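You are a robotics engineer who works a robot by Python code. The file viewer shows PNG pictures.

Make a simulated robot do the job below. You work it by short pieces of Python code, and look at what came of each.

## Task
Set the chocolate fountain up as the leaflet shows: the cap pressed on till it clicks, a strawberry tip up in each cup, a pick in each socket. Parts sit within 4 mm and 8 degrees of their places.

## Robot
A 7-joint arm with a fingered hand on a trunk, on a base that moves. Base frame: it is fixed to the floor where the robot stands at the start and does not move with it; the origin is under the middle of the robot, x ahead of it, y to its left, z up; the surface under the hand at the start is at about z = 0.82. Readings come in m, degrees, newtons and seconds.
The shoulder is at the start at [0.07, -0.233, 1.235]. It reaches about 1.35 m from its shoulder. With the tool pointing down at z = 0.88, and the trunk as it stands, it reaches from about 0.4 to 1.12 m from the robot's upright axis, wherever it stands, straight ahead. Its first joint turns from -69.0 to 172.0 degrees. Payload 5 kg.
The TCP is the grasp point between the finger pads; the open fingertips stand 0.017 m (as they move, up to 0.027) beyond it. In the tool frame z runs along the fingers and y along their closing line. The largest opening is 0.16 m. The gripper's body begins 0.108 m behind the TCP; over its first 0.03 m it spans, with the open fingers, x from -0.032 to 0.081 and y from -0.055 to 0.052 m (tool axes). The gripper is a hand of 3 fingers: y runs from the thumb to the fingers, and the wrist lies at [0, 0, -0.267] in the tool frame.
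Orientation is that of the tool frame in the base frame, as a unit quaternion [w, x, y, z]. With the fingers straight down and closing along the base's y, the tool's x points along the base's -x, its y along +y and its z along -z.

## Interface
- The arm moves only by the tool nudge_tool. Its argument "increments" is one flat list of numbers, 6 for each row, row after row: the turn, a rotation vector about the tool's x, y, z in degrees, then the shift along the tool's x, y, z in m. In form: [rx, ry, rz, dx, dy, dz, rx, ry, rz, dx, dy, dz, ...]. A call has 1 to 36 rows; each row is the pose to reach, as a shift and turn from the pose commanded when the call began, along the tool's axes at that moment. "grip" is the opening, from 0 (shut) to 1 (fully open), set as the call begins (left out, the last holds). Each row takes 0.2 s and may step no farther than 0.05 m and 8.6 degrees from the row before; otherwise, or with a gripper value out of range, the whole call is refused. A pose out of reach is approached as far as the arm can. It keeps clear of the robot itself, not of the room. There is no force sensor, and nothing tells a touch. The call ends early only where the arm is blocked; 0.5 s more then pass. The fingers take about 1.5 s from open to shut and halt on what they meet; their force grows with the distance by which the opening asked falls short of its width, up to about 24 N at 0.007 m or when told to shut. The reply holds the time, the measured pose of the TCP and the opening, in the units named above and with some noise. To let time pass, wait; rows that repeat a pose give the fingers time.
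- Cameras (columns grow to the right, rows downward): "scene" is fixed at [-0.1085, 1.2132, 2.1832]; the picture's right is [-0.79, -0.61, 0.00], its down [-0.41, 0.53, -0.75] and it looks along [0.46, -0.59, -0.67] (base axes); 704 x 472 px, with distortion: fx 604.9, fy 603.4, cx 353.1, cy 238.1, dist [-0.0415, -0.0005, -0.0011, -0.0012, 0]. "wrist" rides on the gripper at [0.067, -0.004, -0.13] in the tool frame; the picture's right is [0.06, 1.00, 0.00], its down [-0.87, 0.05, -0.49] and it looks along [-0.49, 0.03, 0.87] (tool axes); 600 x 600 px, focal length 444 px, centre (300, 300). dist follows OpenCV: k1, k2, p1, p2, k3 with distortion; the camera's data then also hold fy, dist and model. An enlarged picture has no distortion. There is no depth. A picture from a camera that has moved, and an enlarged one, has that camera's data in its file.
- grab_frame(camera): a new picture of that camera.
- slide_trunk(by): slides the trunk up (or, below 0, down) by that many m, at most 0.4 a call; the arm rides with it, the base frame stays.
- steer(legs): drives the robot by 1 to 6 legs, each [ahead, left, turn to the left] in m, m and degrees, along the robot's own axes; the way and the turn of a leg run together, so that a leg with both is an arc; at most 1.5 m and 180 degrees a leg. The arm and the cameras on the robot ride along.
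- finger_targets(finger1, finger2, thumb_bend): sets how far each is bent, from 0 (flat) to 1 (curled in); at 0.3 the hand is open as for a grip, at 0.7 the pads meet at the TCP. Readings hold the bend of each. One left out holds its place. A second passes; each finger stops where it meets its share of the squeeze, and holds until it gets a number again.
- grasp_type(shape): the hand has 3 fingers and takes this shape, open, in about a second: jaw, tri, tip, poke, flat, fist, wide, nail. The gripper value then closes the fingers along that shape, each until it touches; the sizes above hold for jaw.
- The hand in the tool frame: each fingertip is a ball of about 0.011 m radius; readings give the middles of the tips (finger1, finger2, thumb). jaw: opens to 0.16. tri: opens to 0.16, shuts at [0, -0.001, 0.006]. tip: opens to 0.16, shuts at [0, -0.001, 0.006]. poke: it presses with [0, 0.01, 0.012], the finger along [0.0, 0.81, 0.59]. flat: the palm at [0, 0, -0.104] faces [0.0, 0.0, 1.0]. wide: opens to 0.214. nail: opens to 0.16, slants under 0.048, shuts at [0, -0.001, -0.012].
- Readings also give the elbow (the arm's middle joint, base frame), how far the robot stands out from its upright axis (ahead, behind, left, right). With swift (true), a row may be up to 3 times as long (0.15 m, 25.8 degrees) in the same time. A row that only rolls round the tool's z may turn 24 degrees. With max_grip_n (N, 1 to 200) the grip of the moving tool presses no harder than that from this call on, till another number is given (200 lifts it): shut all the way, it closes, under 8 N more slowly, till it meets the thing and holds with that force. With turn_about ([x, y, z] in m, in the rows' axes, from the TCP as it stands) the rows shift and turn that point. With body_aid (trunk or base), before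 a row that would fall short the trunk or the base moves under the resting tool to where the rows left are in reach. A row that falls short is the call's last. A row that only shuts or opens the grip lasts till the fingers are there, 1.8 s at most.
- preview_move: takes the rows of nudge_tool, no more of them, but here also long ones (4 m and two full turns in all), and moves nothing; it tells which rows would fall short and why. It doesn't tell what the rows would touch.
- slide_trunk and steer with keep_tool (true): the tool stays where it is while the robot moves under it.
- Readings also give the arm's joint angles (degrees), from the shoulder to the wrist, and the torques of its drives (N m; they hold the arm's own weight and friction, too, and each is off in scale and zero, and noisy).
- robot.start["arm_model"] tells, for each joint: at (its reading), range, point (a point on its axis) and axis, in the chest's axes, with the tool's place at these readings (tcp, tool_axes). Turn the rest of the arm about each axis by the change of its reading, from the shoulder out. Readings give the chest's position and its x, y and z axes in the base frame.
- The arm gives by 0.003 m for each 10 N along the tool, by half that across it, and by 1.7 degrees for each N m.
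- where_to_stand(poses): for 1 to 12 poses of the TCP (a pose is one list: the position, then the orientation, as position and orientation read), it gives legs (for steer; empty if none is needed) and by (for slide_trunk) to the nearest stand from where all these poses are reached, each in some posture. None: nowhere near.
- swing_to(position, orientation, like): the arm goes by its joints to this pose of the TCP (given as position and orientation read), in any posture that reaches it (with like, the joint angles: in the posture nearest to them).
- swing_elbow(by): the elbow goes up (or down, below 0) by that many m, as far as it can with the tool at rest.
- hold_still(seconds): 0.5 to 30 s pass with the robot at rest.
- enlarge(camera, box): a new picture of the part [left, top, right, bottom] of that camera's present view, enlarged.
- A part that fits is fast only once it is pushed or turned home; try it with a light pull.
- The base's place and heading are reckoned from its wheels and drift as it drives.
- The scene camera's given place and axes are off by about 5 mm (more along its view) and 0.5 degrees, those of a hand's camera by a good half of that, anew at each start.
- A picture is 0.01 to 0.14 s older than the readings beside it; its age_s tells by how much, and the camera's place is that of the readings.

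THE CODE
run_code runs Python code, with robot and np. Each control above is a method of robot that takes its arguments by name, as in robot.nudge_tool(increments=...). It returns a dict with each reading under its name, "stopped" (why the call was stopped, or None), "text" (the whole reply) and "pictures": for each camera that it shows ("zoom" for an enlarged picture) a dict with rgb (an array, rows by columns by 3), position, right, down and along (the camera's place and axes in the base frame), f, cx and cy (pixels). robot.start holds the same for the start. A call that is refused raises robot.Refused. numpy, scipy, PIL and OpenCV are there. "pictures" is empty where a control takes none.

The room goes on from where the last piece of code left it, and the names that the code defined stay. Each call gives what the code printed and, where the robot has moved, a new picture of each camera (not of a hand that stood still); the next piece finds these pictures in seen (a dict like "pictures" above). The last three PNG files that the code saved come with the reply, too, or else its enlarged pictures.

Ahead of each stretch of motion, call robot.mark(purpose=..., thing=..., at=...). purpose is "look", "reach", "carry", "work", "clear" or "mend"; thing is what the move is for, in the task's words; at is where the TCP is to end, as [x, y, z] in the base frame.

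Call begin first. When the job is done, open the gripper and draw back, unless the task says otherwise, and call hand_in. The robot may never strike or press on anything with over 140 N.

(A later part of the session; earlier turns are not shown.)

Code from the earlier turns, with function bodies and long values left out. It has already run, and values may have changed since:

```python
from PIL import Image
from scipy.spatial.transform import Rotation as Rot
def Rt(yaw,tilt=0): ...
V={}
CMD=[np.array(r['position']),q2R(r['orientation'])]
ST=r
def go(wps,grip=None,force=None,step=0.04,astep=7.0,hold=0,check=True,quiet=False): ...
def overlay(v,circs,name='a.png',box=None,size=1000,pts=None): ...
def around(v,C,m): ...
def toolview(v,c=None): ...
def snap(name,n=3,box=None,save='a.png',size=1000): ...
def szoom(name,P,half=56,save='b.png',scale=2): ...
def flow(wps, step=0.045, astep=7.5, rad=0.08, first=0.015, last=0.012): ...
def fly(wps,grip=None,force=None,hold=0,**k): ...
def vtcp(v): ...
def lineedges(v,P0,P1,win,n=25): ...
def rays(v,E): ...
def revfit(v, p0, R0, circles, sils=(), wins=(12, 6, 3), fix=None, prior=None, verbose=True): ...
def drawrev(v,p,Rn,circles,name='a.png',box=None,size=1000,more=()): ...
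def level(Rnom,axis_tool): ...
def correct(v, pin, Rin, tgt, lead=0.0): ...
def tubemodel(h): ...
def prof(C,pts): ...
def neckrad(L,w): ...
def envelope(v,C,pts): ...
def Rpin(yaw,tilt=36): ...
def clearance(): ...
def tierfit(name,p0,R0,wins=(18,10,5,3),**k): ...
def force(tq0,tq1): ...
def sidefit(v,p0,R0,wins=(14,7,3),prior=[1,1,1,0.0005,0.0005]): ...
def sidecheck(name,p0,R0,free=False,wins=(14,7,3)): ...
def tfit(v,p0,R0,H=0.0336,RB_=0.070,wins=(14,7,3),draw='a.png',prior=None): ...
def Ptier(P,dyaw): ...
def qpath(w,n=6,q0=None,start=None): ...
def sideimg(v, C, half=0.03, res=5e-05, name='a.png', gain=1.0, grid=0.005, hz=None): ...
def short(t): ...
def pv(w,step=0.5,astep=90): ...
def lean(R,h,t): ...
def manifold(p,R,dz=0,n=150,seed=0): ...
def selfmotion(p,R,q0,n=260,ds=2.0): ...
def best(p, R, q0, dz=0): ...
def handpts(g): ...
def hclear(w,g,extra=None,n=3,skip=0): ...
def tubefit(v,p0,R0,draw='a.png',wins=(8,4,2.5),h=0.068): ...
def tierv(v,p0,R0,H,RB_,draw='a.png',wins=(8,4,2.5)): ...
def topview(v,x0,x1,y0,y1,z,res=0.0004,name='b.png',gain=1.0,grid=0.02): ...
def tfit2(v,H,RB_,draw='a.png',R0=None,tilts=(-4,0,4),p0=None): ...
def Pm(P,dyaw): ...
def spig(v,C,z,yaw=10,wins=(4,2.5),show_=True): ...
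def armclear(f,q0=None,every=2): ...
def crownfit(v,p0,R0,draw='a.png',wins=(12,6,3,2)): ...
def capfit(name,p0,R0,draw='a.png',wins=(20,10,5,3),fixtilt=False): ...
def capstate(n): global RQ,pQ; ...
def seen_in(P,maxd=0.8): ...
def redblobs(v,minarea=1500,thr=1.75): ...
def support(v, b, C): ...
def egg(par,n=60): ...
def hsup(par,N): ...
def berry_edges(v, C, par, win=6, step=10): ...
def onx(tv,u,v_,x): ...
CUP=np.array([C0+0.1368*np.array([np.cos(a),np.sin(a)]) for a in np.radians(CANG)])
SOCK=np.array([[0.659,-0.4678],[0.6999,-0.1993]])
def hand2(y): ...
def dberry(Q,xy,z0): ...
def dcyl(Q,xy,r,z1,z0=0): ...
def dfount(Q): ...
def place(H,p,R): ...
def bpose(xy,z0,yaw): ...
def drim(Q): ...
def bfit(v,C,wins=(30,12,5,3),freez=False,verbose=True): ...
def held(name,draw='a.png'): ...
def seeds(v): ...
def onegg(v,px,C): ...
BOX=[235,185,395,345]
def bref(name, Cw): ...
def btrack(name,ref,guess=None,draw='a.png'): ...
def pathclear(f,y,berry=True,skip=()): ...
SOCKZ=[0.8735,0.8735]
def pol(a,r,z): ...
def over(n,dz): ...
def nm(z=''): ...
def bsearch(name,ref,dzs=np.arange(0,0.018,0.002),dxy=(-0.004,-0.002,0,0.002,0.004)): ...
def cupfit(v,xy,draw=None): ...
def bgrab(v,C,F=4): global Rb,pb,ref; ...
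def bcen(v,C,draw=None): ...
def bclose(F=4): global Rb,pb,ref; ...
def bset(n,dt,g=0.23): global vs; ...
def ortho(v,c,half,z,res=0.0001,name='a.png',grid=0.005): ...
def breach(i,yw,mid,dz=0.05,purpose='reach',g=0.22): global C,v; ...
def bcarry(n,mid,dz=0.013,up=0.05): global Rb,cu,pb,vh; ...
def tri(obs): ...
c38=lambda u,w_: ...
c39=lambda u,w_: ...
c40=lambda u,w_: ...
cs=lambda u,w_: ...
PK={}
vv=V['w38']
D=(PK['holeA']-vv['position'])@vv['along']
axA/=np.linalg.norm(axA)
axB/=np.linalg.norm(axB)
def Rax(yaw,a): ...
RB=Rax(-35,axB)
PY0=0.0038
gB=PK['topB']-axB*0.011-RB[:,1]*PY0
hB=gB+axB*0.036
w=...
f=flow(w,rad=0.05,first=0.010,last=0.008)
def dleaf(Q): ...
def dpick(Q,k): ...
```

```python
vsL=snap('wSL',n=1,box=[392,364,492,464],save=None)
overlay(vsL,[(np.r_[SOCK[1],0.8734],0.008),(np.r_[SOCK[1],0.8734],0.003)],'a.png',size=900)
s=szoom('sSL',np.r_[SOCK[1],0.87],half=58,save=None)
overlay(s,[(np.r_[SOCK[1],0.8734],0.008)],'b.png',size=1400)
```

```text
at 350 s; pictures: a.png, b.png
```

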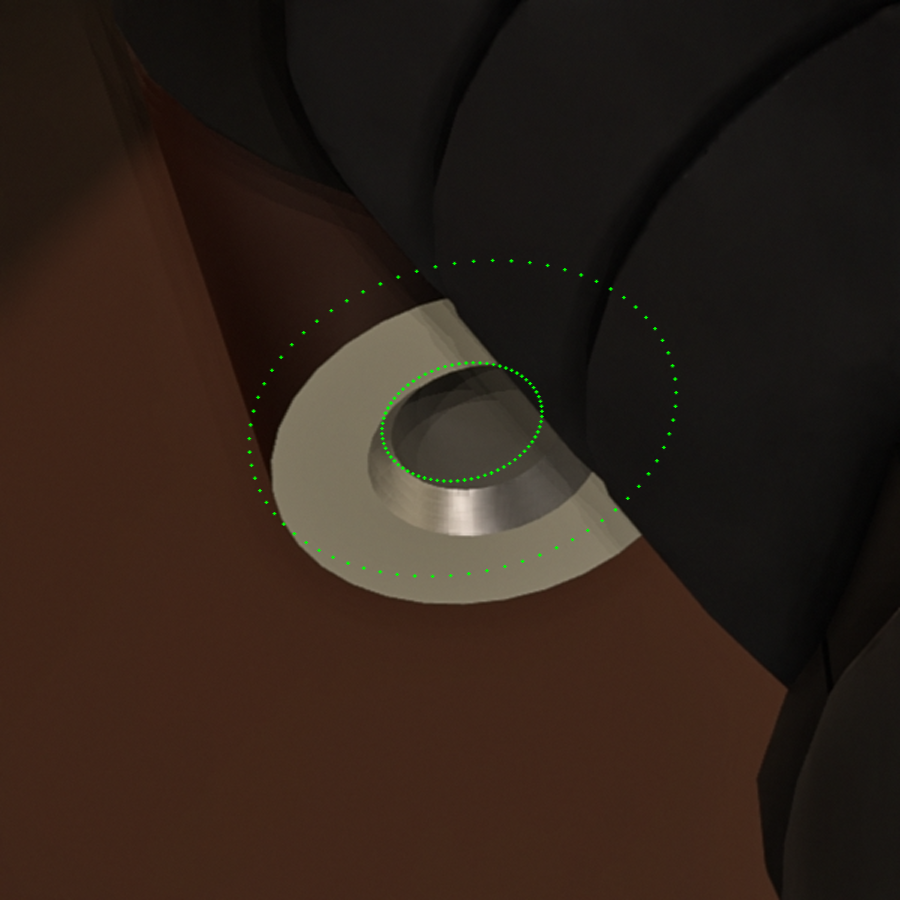

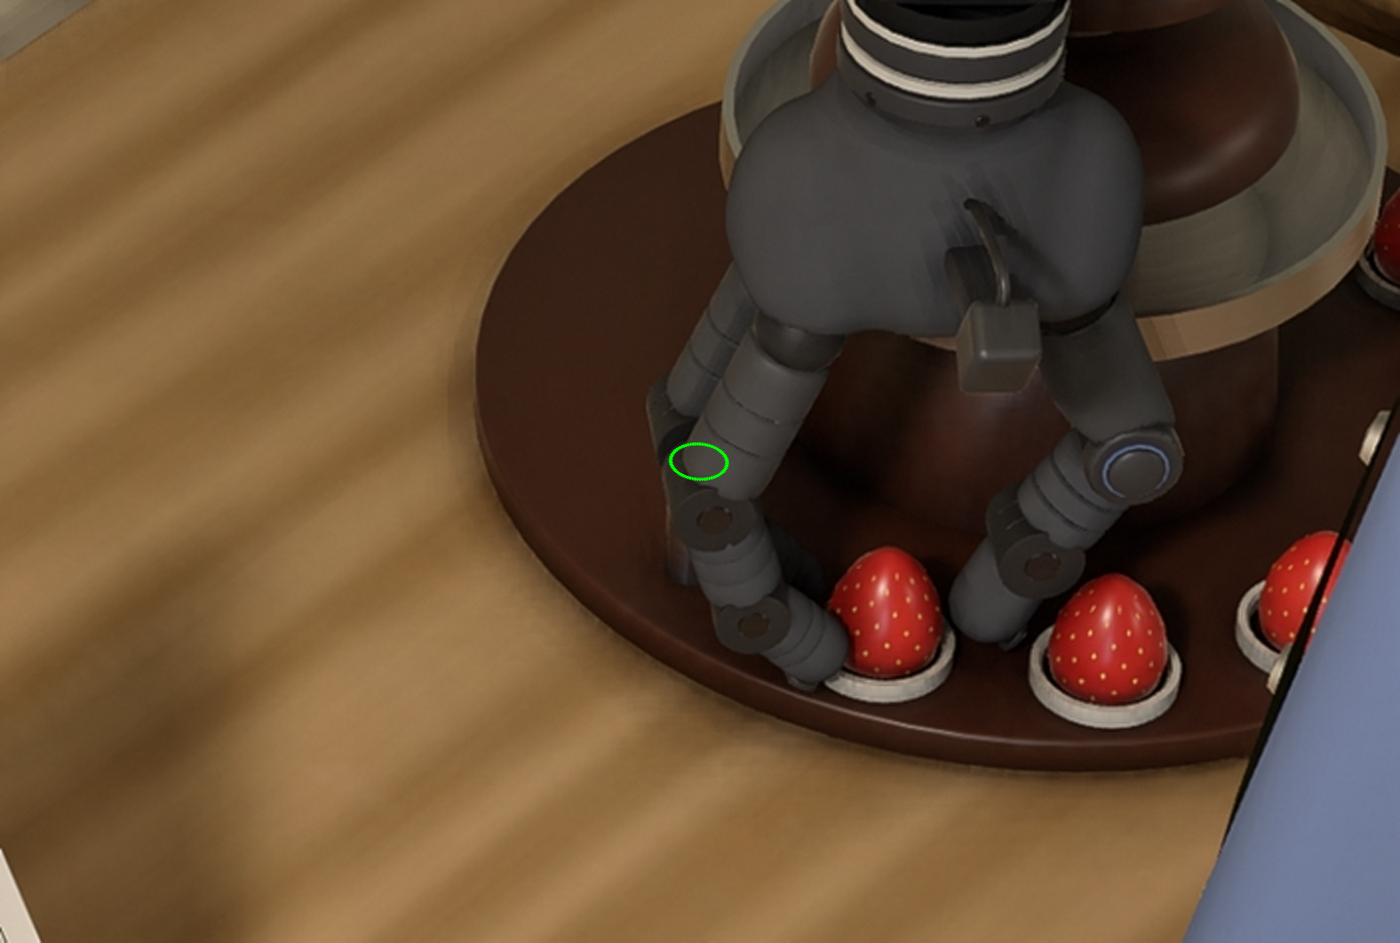

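```python
robot.mark(purpose='reach',thing='pick',at=list(map(float,gB)))
fly(w,rad=0.05,first=0.010,last=0.008)
v=snap(nm(),save=None); tp,tR=vtcp(v)
overlay(v,[(PK['topB'],0.0037),(PK['topB']-axB*0.005,0.0065),(PK['holeB'],0.0037),(PK['topA'],0.0037),(PK['holeA'],0.0037)],'a.png',box=around(v,PK['topB']-axB*0.03,0.06),size=1000)
s=szoom('sB',np.r_[0.525,0.44,0.925],half=58,save=None)
overlay(s,[(PK['topB'],0.0037),(PK['topA'],0.0037)]+[(tp+tR@np.array(t),0.011) for t in ST['fingertips']],'b.png',size=1400)
```

```text
t 354.6 stopped None tcp [0.5269 0.4493 0.971 ] err mm [ 1.3 -0.9 -0.7] (read [ 1.  -2.2  0.2] ) rot [-0.07  0.23 -0.22] w 0.032 bend [0.62, 0.62, 0.62] 
   q [83.1, 1.4, -112.4, 117.3, -70.4, -14.9, 149.2] tq [37.04, -0.97, 20.54, 5.11, 0.64, -0.28, 0.22] tips [[0.0158, 0.0266, 0.0062], [-0.0156, 0.0272, 0.0073], [0.0005, -0.0279, 0.0056]]
at 355 s; pictures: scene, wrist, a.png, b.png
```

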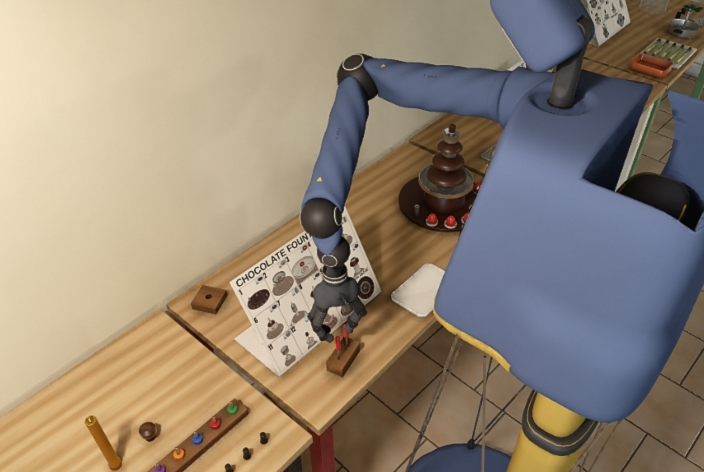

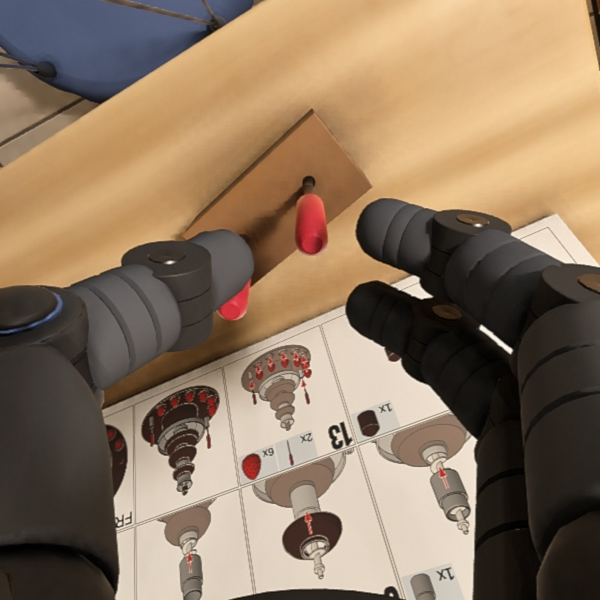

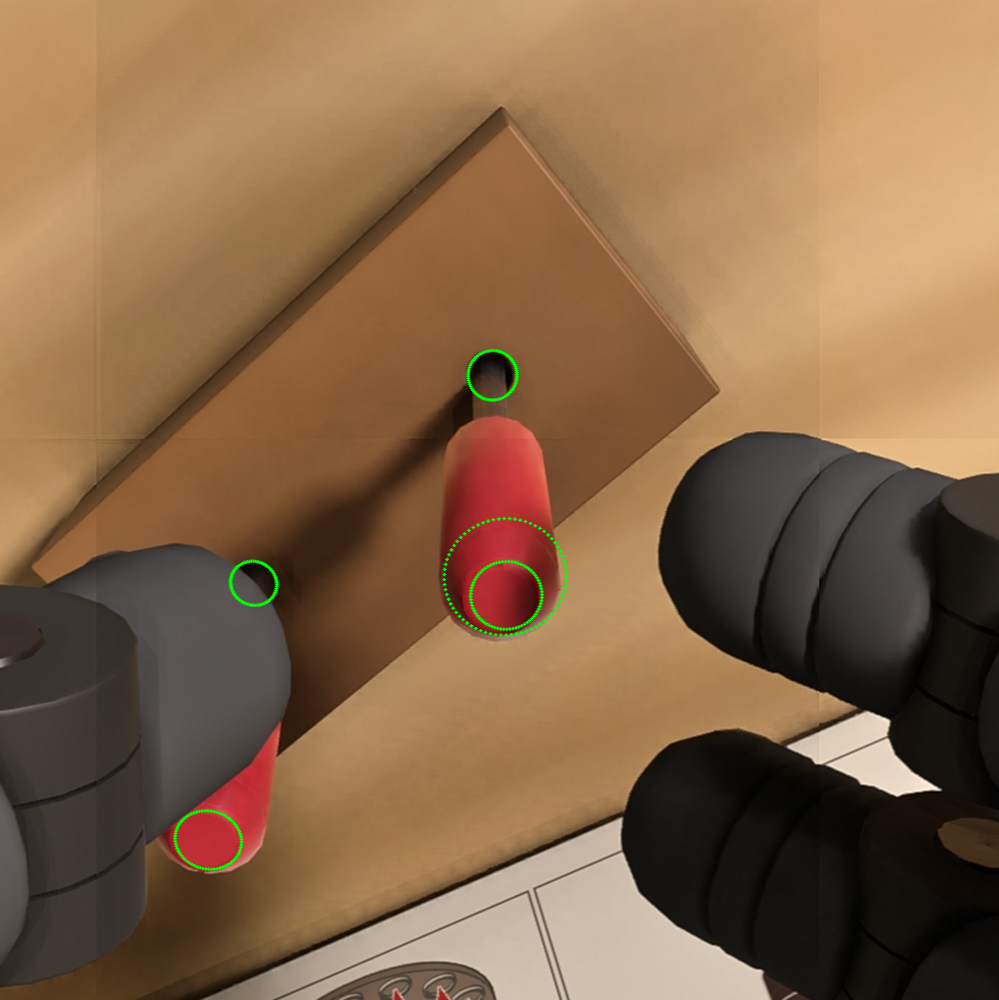

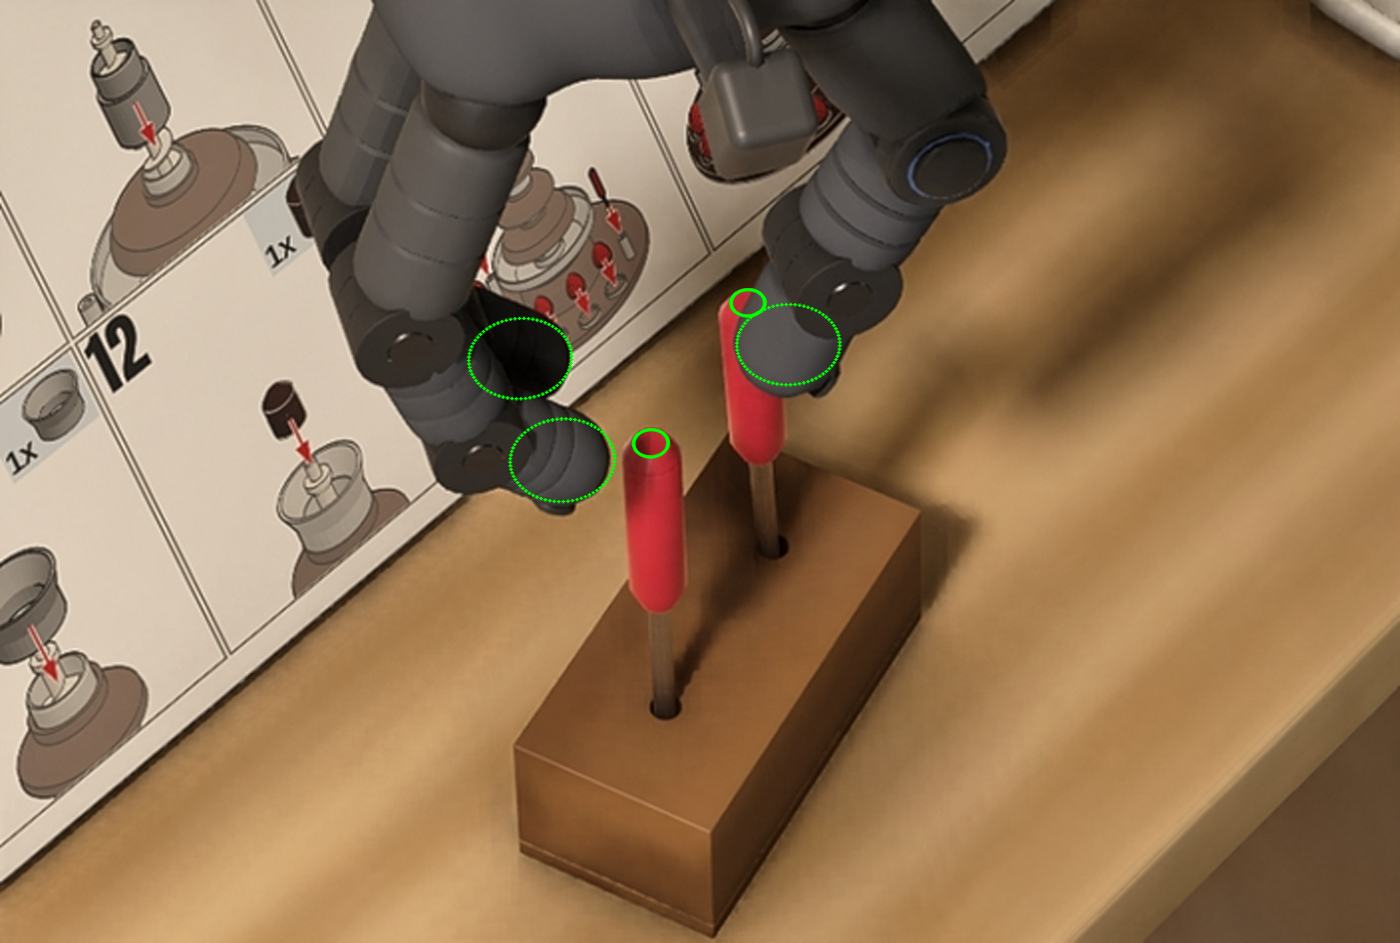

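```python
tin=tR.T@(PK['topB']-tp)+np.array([-0.0003,-0.0006,0]); print(tin)
R=CMD[1]; p=CMD[0]+R@(tin-np.array([0,PY0,-0.011]))
go([(p-R[:,2]*0.006,R,0.016),(p,R)],grip=0.14)
vz=snap(nm('z'),n=1,box=BOX,save='a.png',size=800); tp,tR=vtcp(vz)
overlay(toolview(vz),[(np.array([0,PY0,-0.011]),0.0037),(np.array([0,PY0,-0.006]),0.0065),(np.array([0,PY0,0.034]),0.0065)],'a.png',size=900)
s=szoom('sB2',np.r_[0.525,0.44,0.925],half=58,save='b.png')
```

```text
[0.0013 0.0032 0.0244]
t 355.6 stopped None tcp [0.5232 0.4501 0.9354] err mm [ 0.3 -1.5 -0.9] (read [ 0.1 -0.8 -0.3] ) rot [-0.23  0.19 -0.24] w 0.0218 bend [0.64, 0.64, 0.65] 
   q [80.5, 0.9, -114.8, 114.8, -68.6, -17.4, 147.1] tq [37.05, -1.22, 20.49, 5.72, 0.64, -0.27, 0.22] tips [[0.0158, 0.0216, 0.0061], [-0.0149, 0.0216, 0.0067], [-0.0006, -0.0222, 0.0048]]
at 356 s; pictures: scene, wrist, a.png, b.png
```

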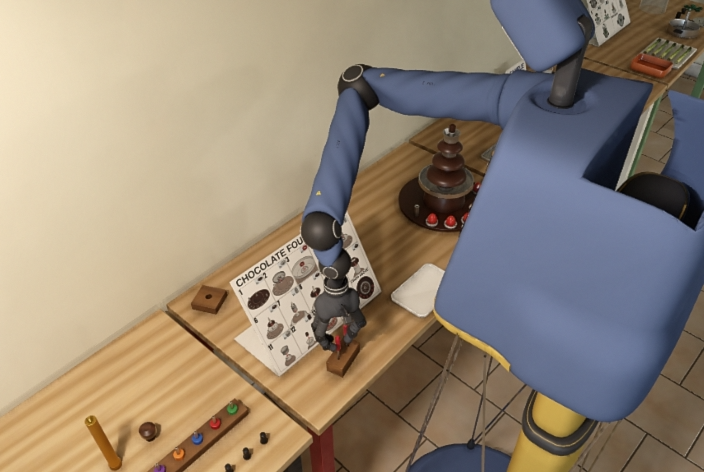

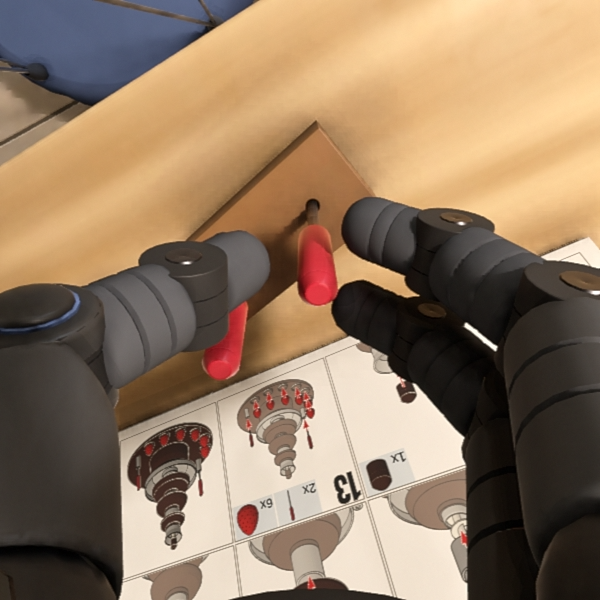

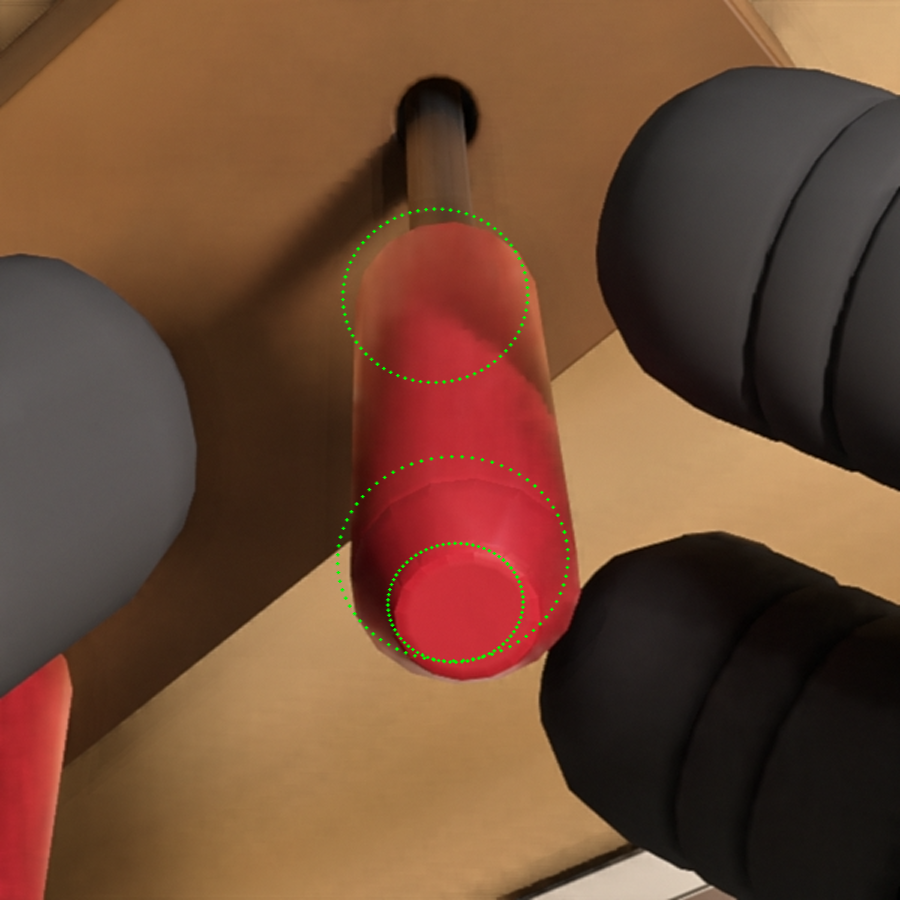

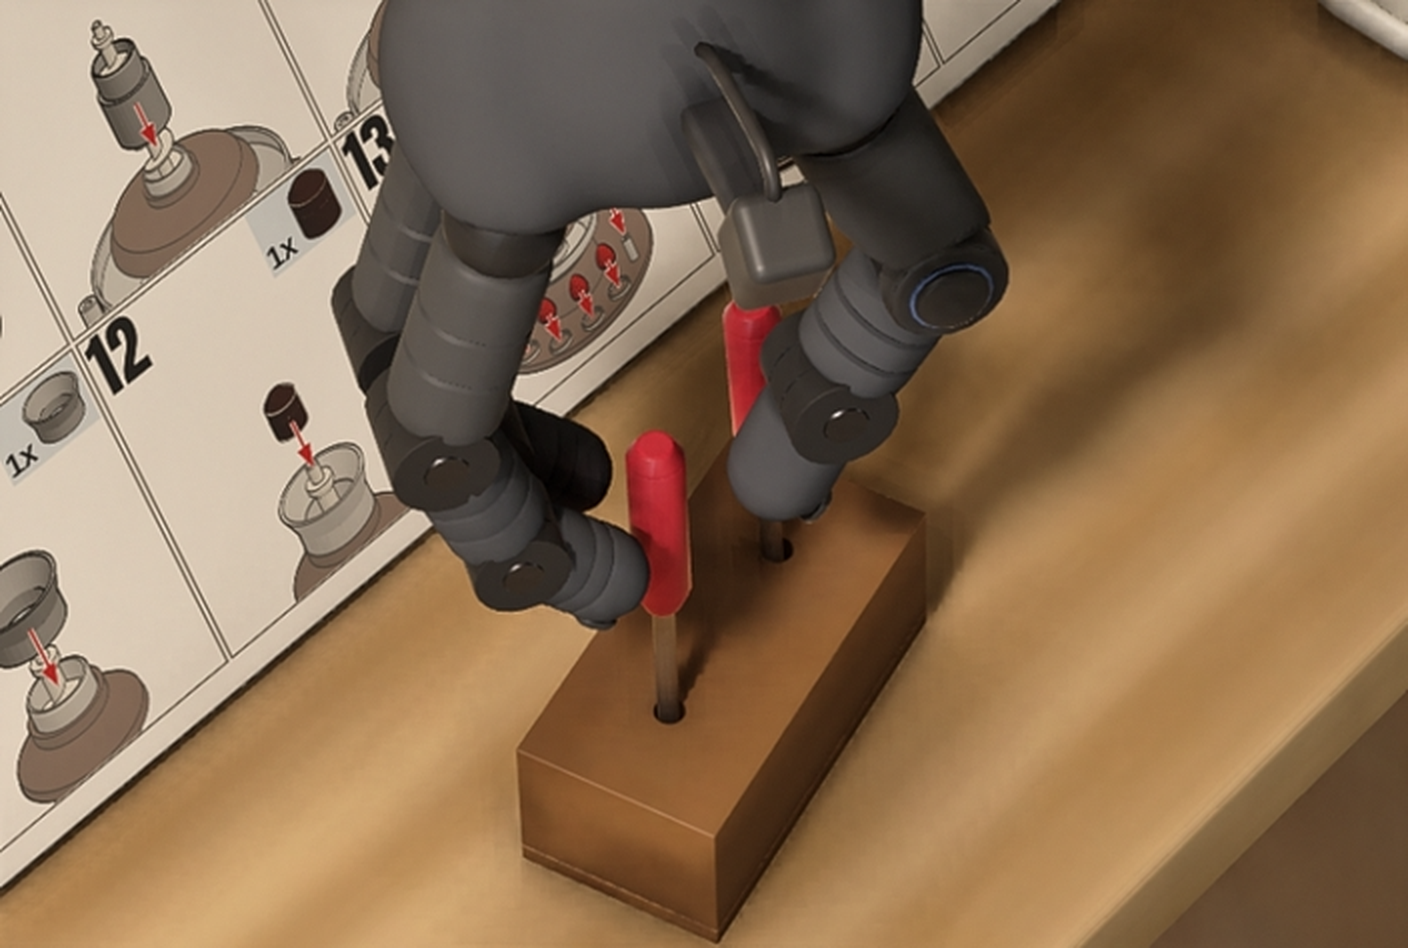

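```python
R=CMD[1]; p=CMD[0]+R@np.array([-0.0005,0.0005,0])
go([(p,R)],grip=0,force=6,hold=5)
vz=snap(nm('z'),n=1,box=BOX,save=None); tp,tR=vtcp(vz)
overlay(toolview(vz),[(np.array([0,PY0,-0.011]),0.0037),(np.array([0,PY0,-0.006]),0.0065),(np.array([0,PY0,0.034]),0.0065)],'a.png',size=900)
s=szoom('sB3',np.r_[0.525,0.44,0.925],half=58,save='b.png')
```

```text
t 357.6 stopped None tcp [0.5238 0.4509 0.9355] err mm [ 0.3 -0.8 -0.8] (read [ 1.  -0.8 -0.5] ) rot [-0.08  0.24 -0.19] w 0.0 bend [0.7, 0.72, 0.7] 
   q [80.6, 0.9, -114.7, 114.7, -68.6, -17.3, 147.0] tq [36.25, -1.5, 20.38, 5.53, 0.56, -0.19, 0.13] tips [[0.015, 0.0097, 0.0059], [-0.0148, 0.006, 0.0065], [-0.0003, -0.0096, 0.004]]
at 358 s; pictures: scene, wrist, a.png, b.png
```

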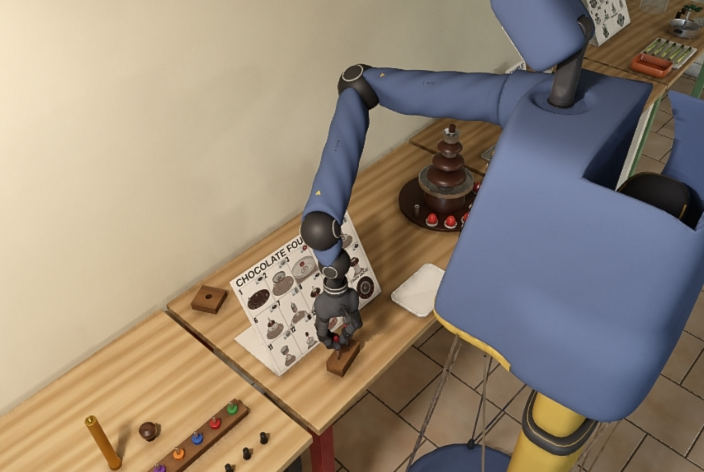

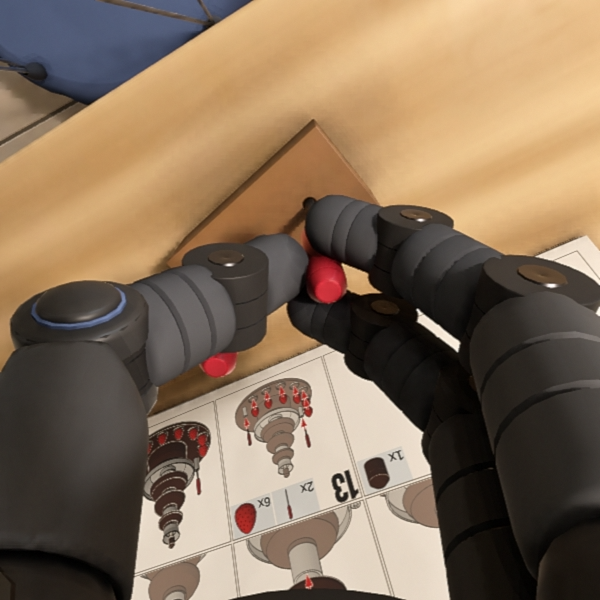

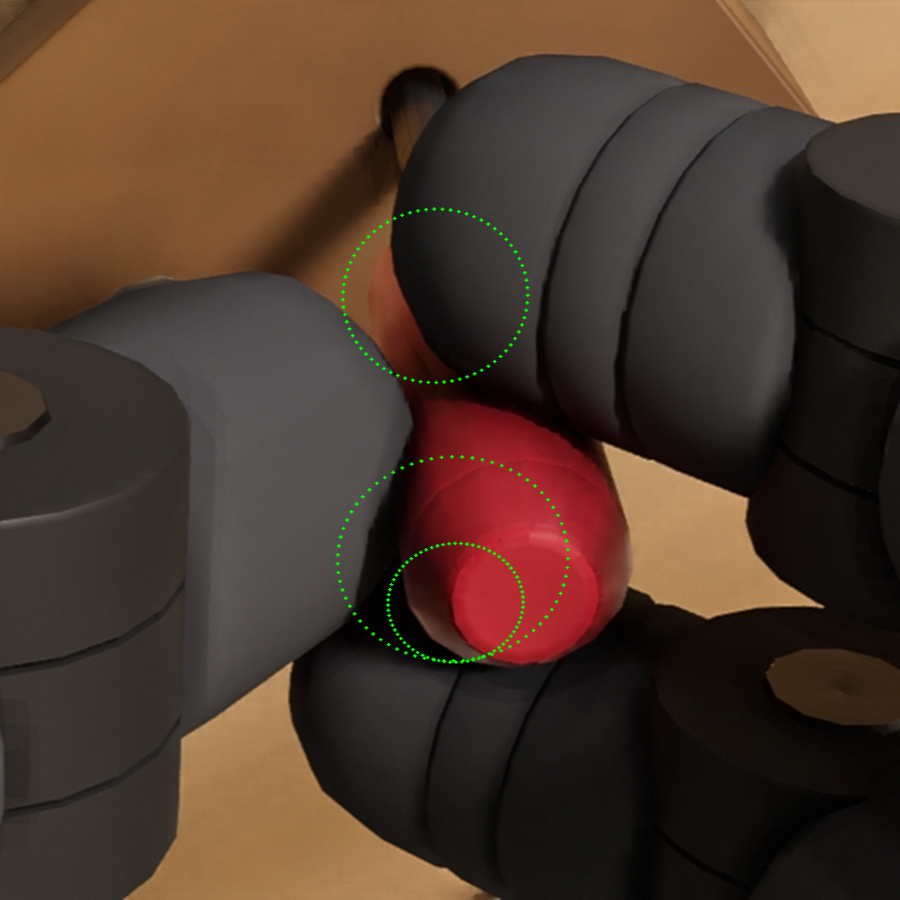

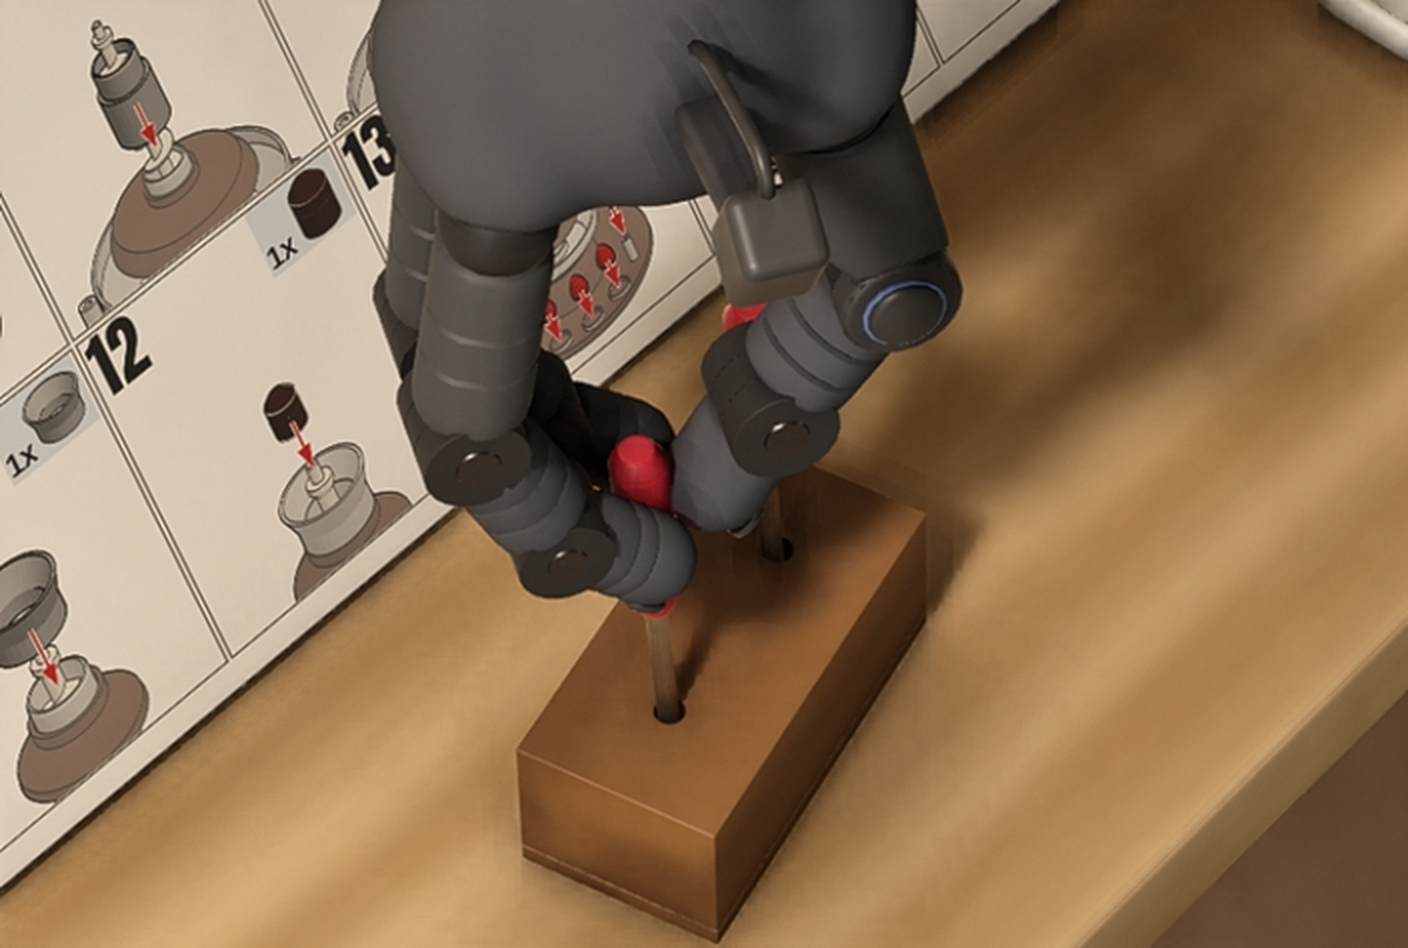

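```python
R=CMD[1]; p=CMD[0].copy(); a=R@np.array([0,0.049,-1.]); a/=np.linalg.norm(a); print(a)
robot.mark(purpose='carry',thing='pick',at=[float(SOCK[1][0]),float(SOCK[1][1]),0.95])
go([(p+a*0.004,R),(p+a*0.012,R),(p+a*0.048,R,0.018),(p+a*0.058,R)])
vz=snap(nm('z'),n=1,box=[250,140,400,320],save=None); tp,tR=vtcp(vz)
Image.fromarray(vz['rgb']).resize((1000,int(1000*vz['rgb'].shape[0]/vz['rgb'].shape[1])),Image.LANCZOS).save('a.png')
s=szoom('sB4',np.r_[0.525,0.45,0.935],half=58,save='b.png')
```

```text
[0.0678 0.01   0.9976]
t 359.0 stopped None tcp [0.5281 0.4517 0.9941] err mm [ 0.7 -0.6 -0. ] (read [ 1.2 -0.1  0.3] ) rot [-0.05  0.18 -0.26] w 0.0 bend [0.7, 0.72, 0.7] 
   q [84.9, 1.2, -111.2, 118.5, -71.0, -13.2, 150.5] tq [36.65, 0.11, 20.51, 4.04, 0.48, -0.12, 0.13] tips [[0.015, 0.0097, 0.0059], [-0.0153, 0.0068, 0.0048], [-0.0003, -0.0096, 0.004]]
at 359 s; pictures: scene, wrist, a.png, b.png
```

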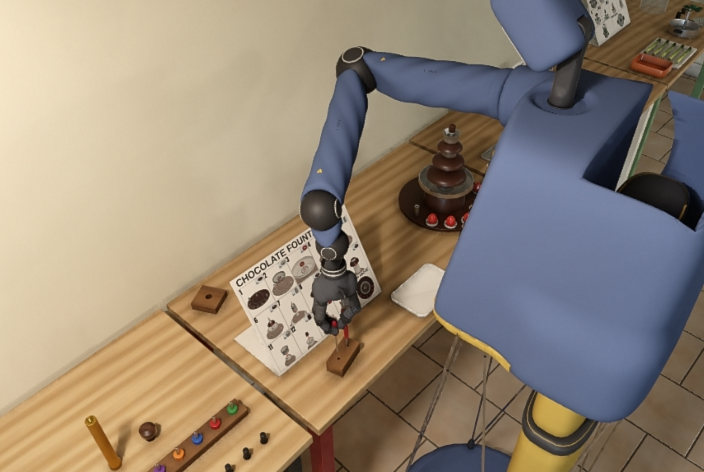

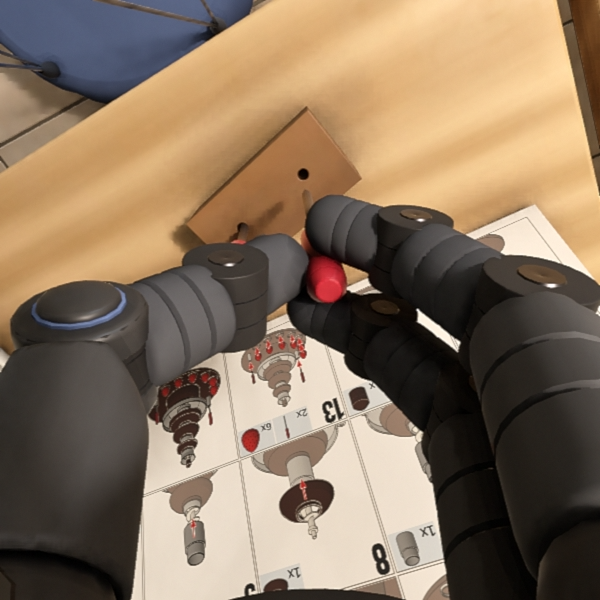

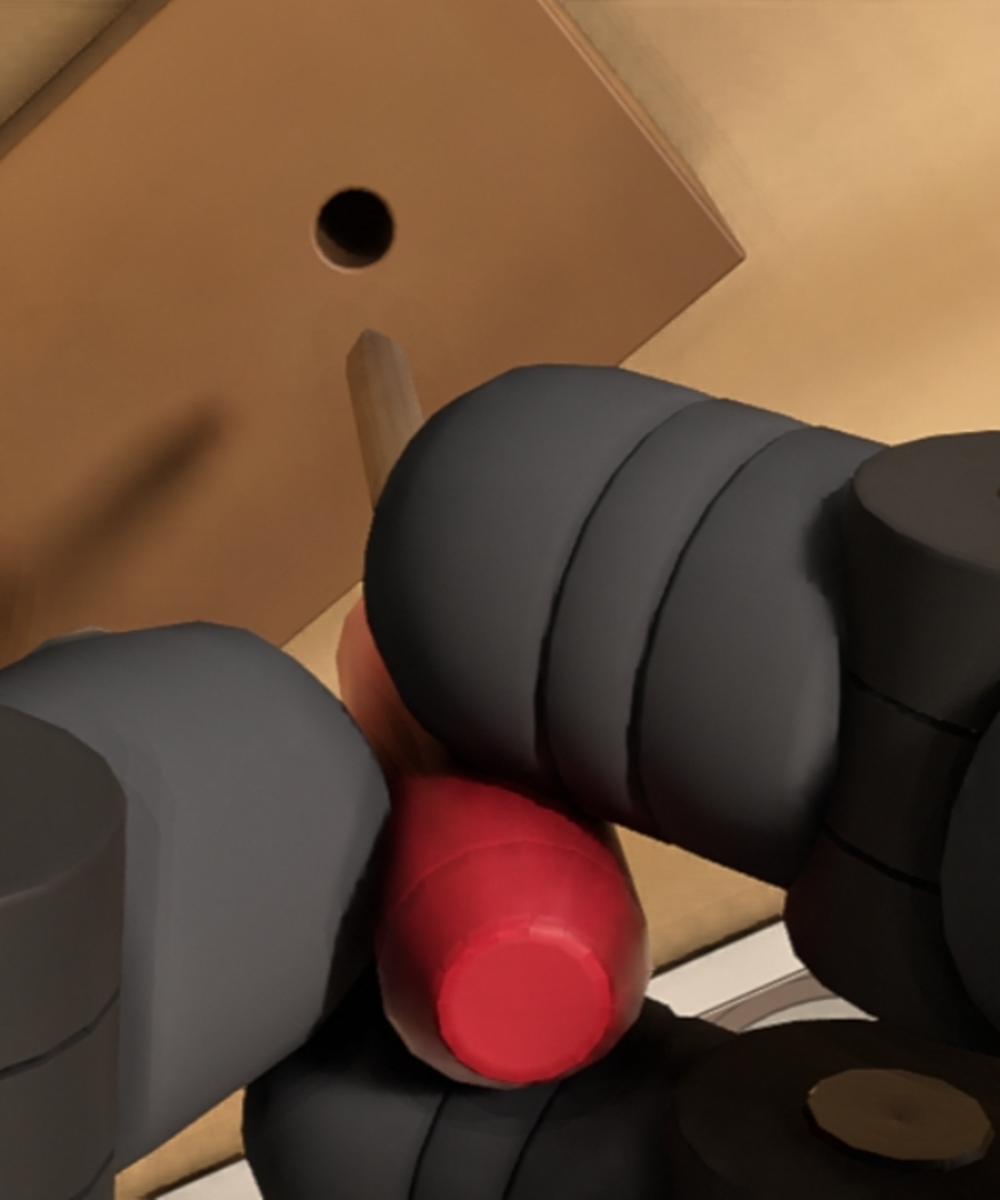

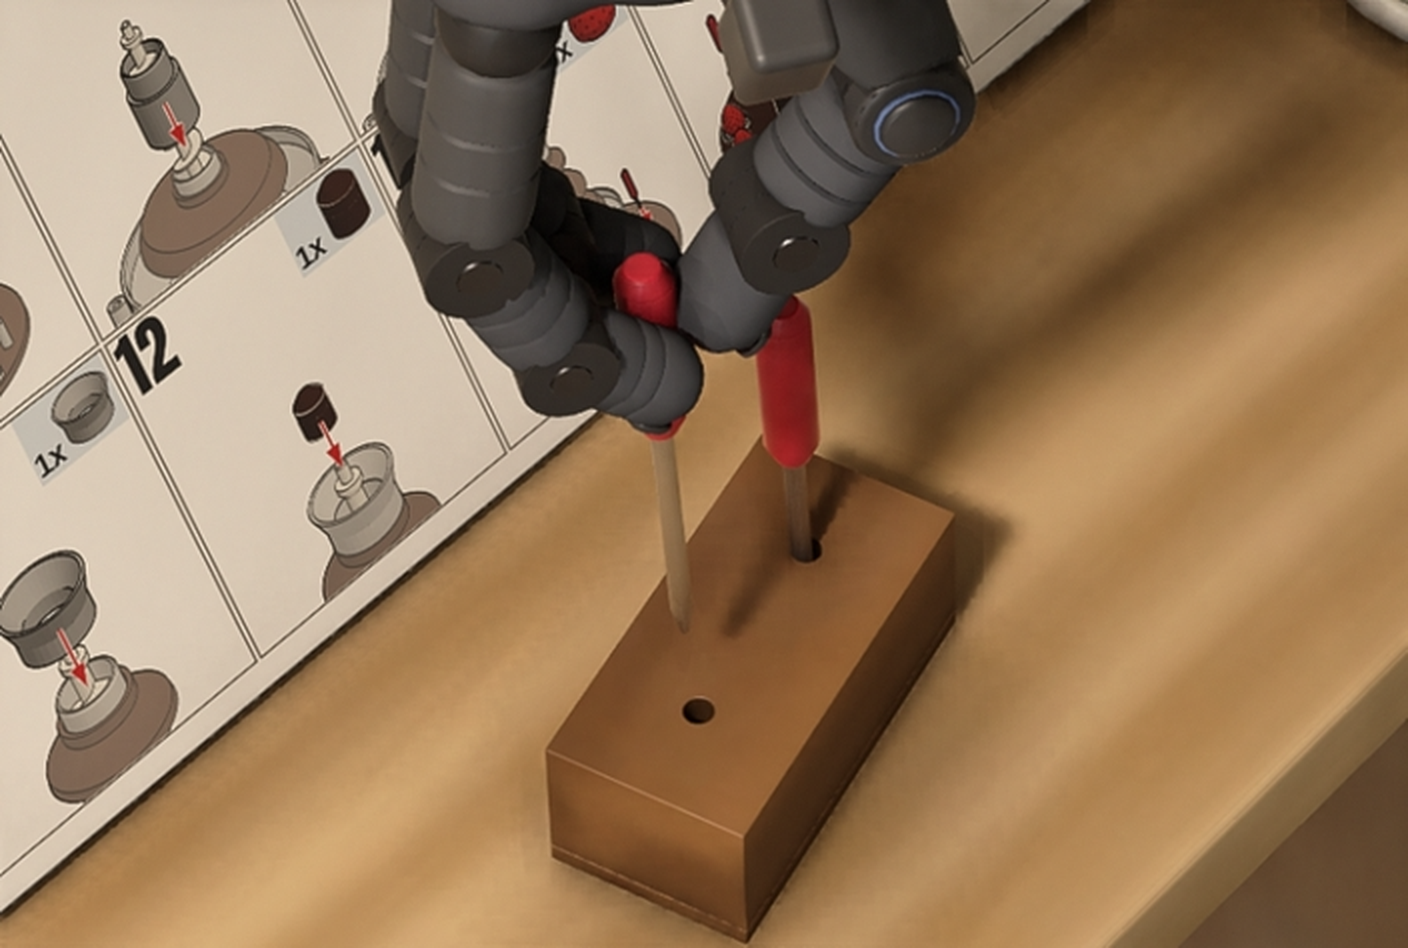

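```python
kz=[k for k in V if k.endswith('z')][-1]; sc=1000/V[kz]['rgb'].shape[1]; print(V[kz]['rgb'].shape)
T={}
for n,(a_,b_) in dict(tip=((369,331),(685,633)),top=((525,1003),(642,268)),hole=((355,228),(698,711))).items():
    T[n],e=tri([(kz,a_[0]/sc,a_[1]/sc),('sB4',b_[0]/2,b_[1]/2)]); print(n,T[n].round(4),e,(tR.T@(T[n]-tp)).round(4))
print('len',np.linalg.norm(T['tip']-T['top']), (T['top']-T['tip'])/np.linalg.norm(T['tip']-T['top']))
tv=toolview(V[kz])
def ontool(tv,u,w_,z):
    d=rays(tv,np.array([[u,w_]],float))[0]; o=np.array(tv['position']); return o+d*(z-o[2])/d[2]
print(ontool(tv,525/sc,1003/sc,-0.011),ontool(tv,369/sc,331/sc,0.108))
```

```text
(720, 600, 3)
tip [0.5269 0.4554 0.8831] [np.float64(0.4), np.float64(0.4)] [-0.0026  0.0024  0.1111]
top [0.5328 0.4579 1.0041] [np.float64(0.0), np.float64(0.0)] [ 0.0003  0.0078 -0.01  ]
hole [0.5231 0.4565 0.8594] [np.float64(0.3), np.float64(0.3)] [-0.0001  0.0012  0.1349]
len 0.12124882748559562 [0.0486 0.0211 0.9986]
[ 0.0009  0.0077 -0.011 ] [-0.0016  0.0019  0.108 ]
at 359 s; pictures: none, as the robot has not moved
```

```python
vl=snap('wleaf',n=2,box=[130,310,340,480],save=None)
im=Image.fromarray(vl['rgb']).rotate(180); im=im.resize((1500,int(1500*im.height/im.width)),Image.LANCZOS); im.save('a.png')
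```

```text
at 359 s; pictures: a.png
```

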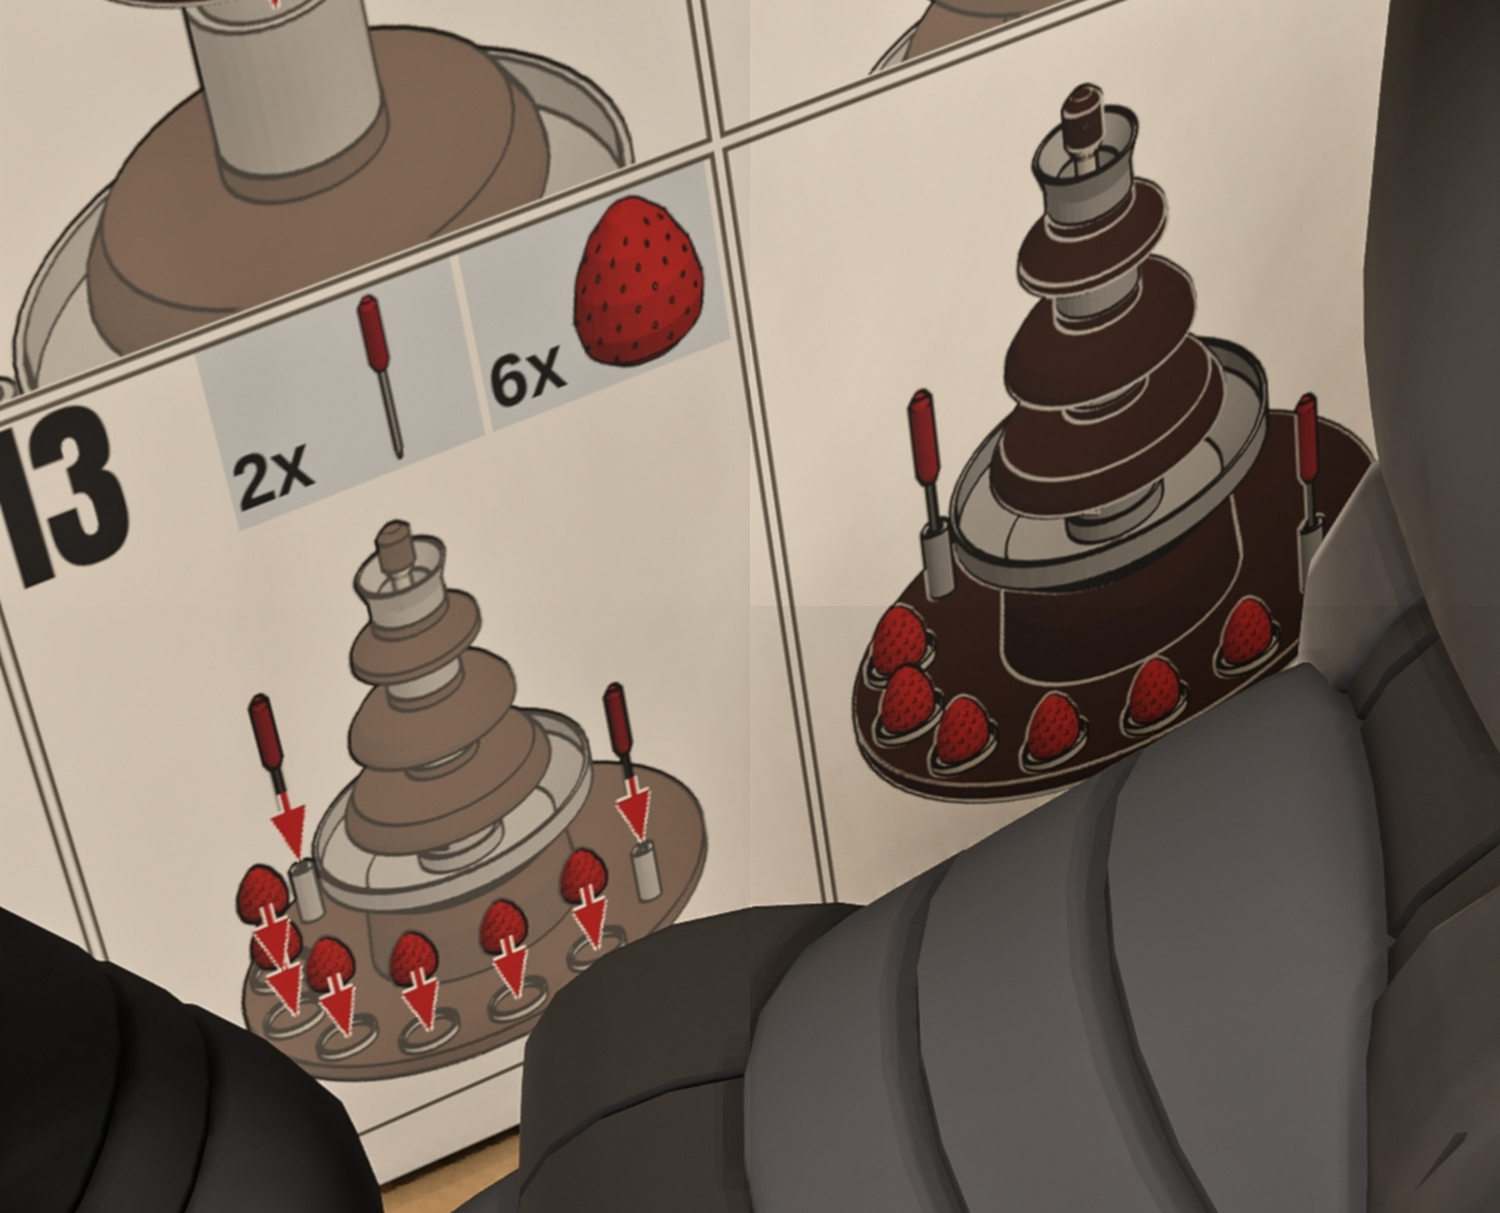

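```python
ptip=np.array([-0.0022,0.0020,0.110]); ptop=np.array([0.0003,0.0078,-0.010])
def pickpts(): return np.array([np.r_[ptip+(ptop-ptip)*t,0.0025 if t<0.58 else 0.0065] for t in np.linspace(0,0.95,25)])
def psock(j,yaw,dz,xy=None):
    a=(ptop-ptip)/np.linalg.norm(ptop-ptip); R=level(Rt(yaw,0),a); return np.r_[SOCK[j] if xy is None else xy,0.8734+dz]-R@ptip,R
for yw in (-40,-50,-60):
    p,R=psock(1,yw,-0.040); print(yw,(R@(ptop-ptip)).round(4),[round(dfount(place(hand2(y),p,R))*1000) for y in (0.01,0.024)])
YL=-52
w=[(np.array([0.562,0.425,1.004]),CMD[1]),(np.array([0.575,0.12,1.012]),Rt(-43,0)),psock(1,YL,0.028),psock(1,YL,0.008)]
f=flow(w,rad=0.04,first=0.010,last=0.008); print(len(f))
def chk(f,y=0.01,pk=True,picks='A'):
    H=np.vstack([hand2(y),pickpts()]) if pk else hand2(y); pp,Rp=CMD; out=[]
    for p,R,_ in f:
        o=[]
        for t in (0.33,0.67,1):
            Q=place(H,pp+(p-pp)*t,R)
            o.append([dfount(Q),dleaf(Q),min([dpick(Q,k) for k in picks]+[9]),min(dberry(Q,c,0.8325) for c in CUP),min(dcyl(Q,s_,0.008,zs) for s_,zs in zip(SOCK,SOCKZ))])
        out.append(np.min(o,0)); pp=p
    print('fount,leaf,pick,berry,sock'); print((np.minimum(np.array(out),0.999).T*1000).round(0).astype(int))
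chk(f); print(armclear(f)); print(pv(w+[psock(1,YL,-0.04)]))
```

```text
-40 [-0.     -0.      0.1202] [12, 3]
-50 [-0.      0.      0.1202] [14, 6]
-60 [-0.     -0.      0.1202] [16, 9]
19
fount,leaf,pick,berry,sock
[[643 621 584 543 503 464 425 386 348 309 271 233 195 154 113  75  48  33  32]
 [101  87  78  73  68  63  58  52  45  41  72 999 999 999 999 999 999 999 999]
 [ 29  20  17  39  75 107 143 182 222 264 306 347 390 433 473 512 547 570 576]
 [611 591 555 517 479 442 401 358 315 273 232 192 153 117  85  63  59  57  53]
 [628 607 570 532 495 459 422 380 337 295 252 210 167 125  84  47  26  15   5]]
[456. 399. 344. 303. 286. 281. 255. 218. 177. 154.]
every row is in reach |
at 359 s; pictures: scene, wrist
```

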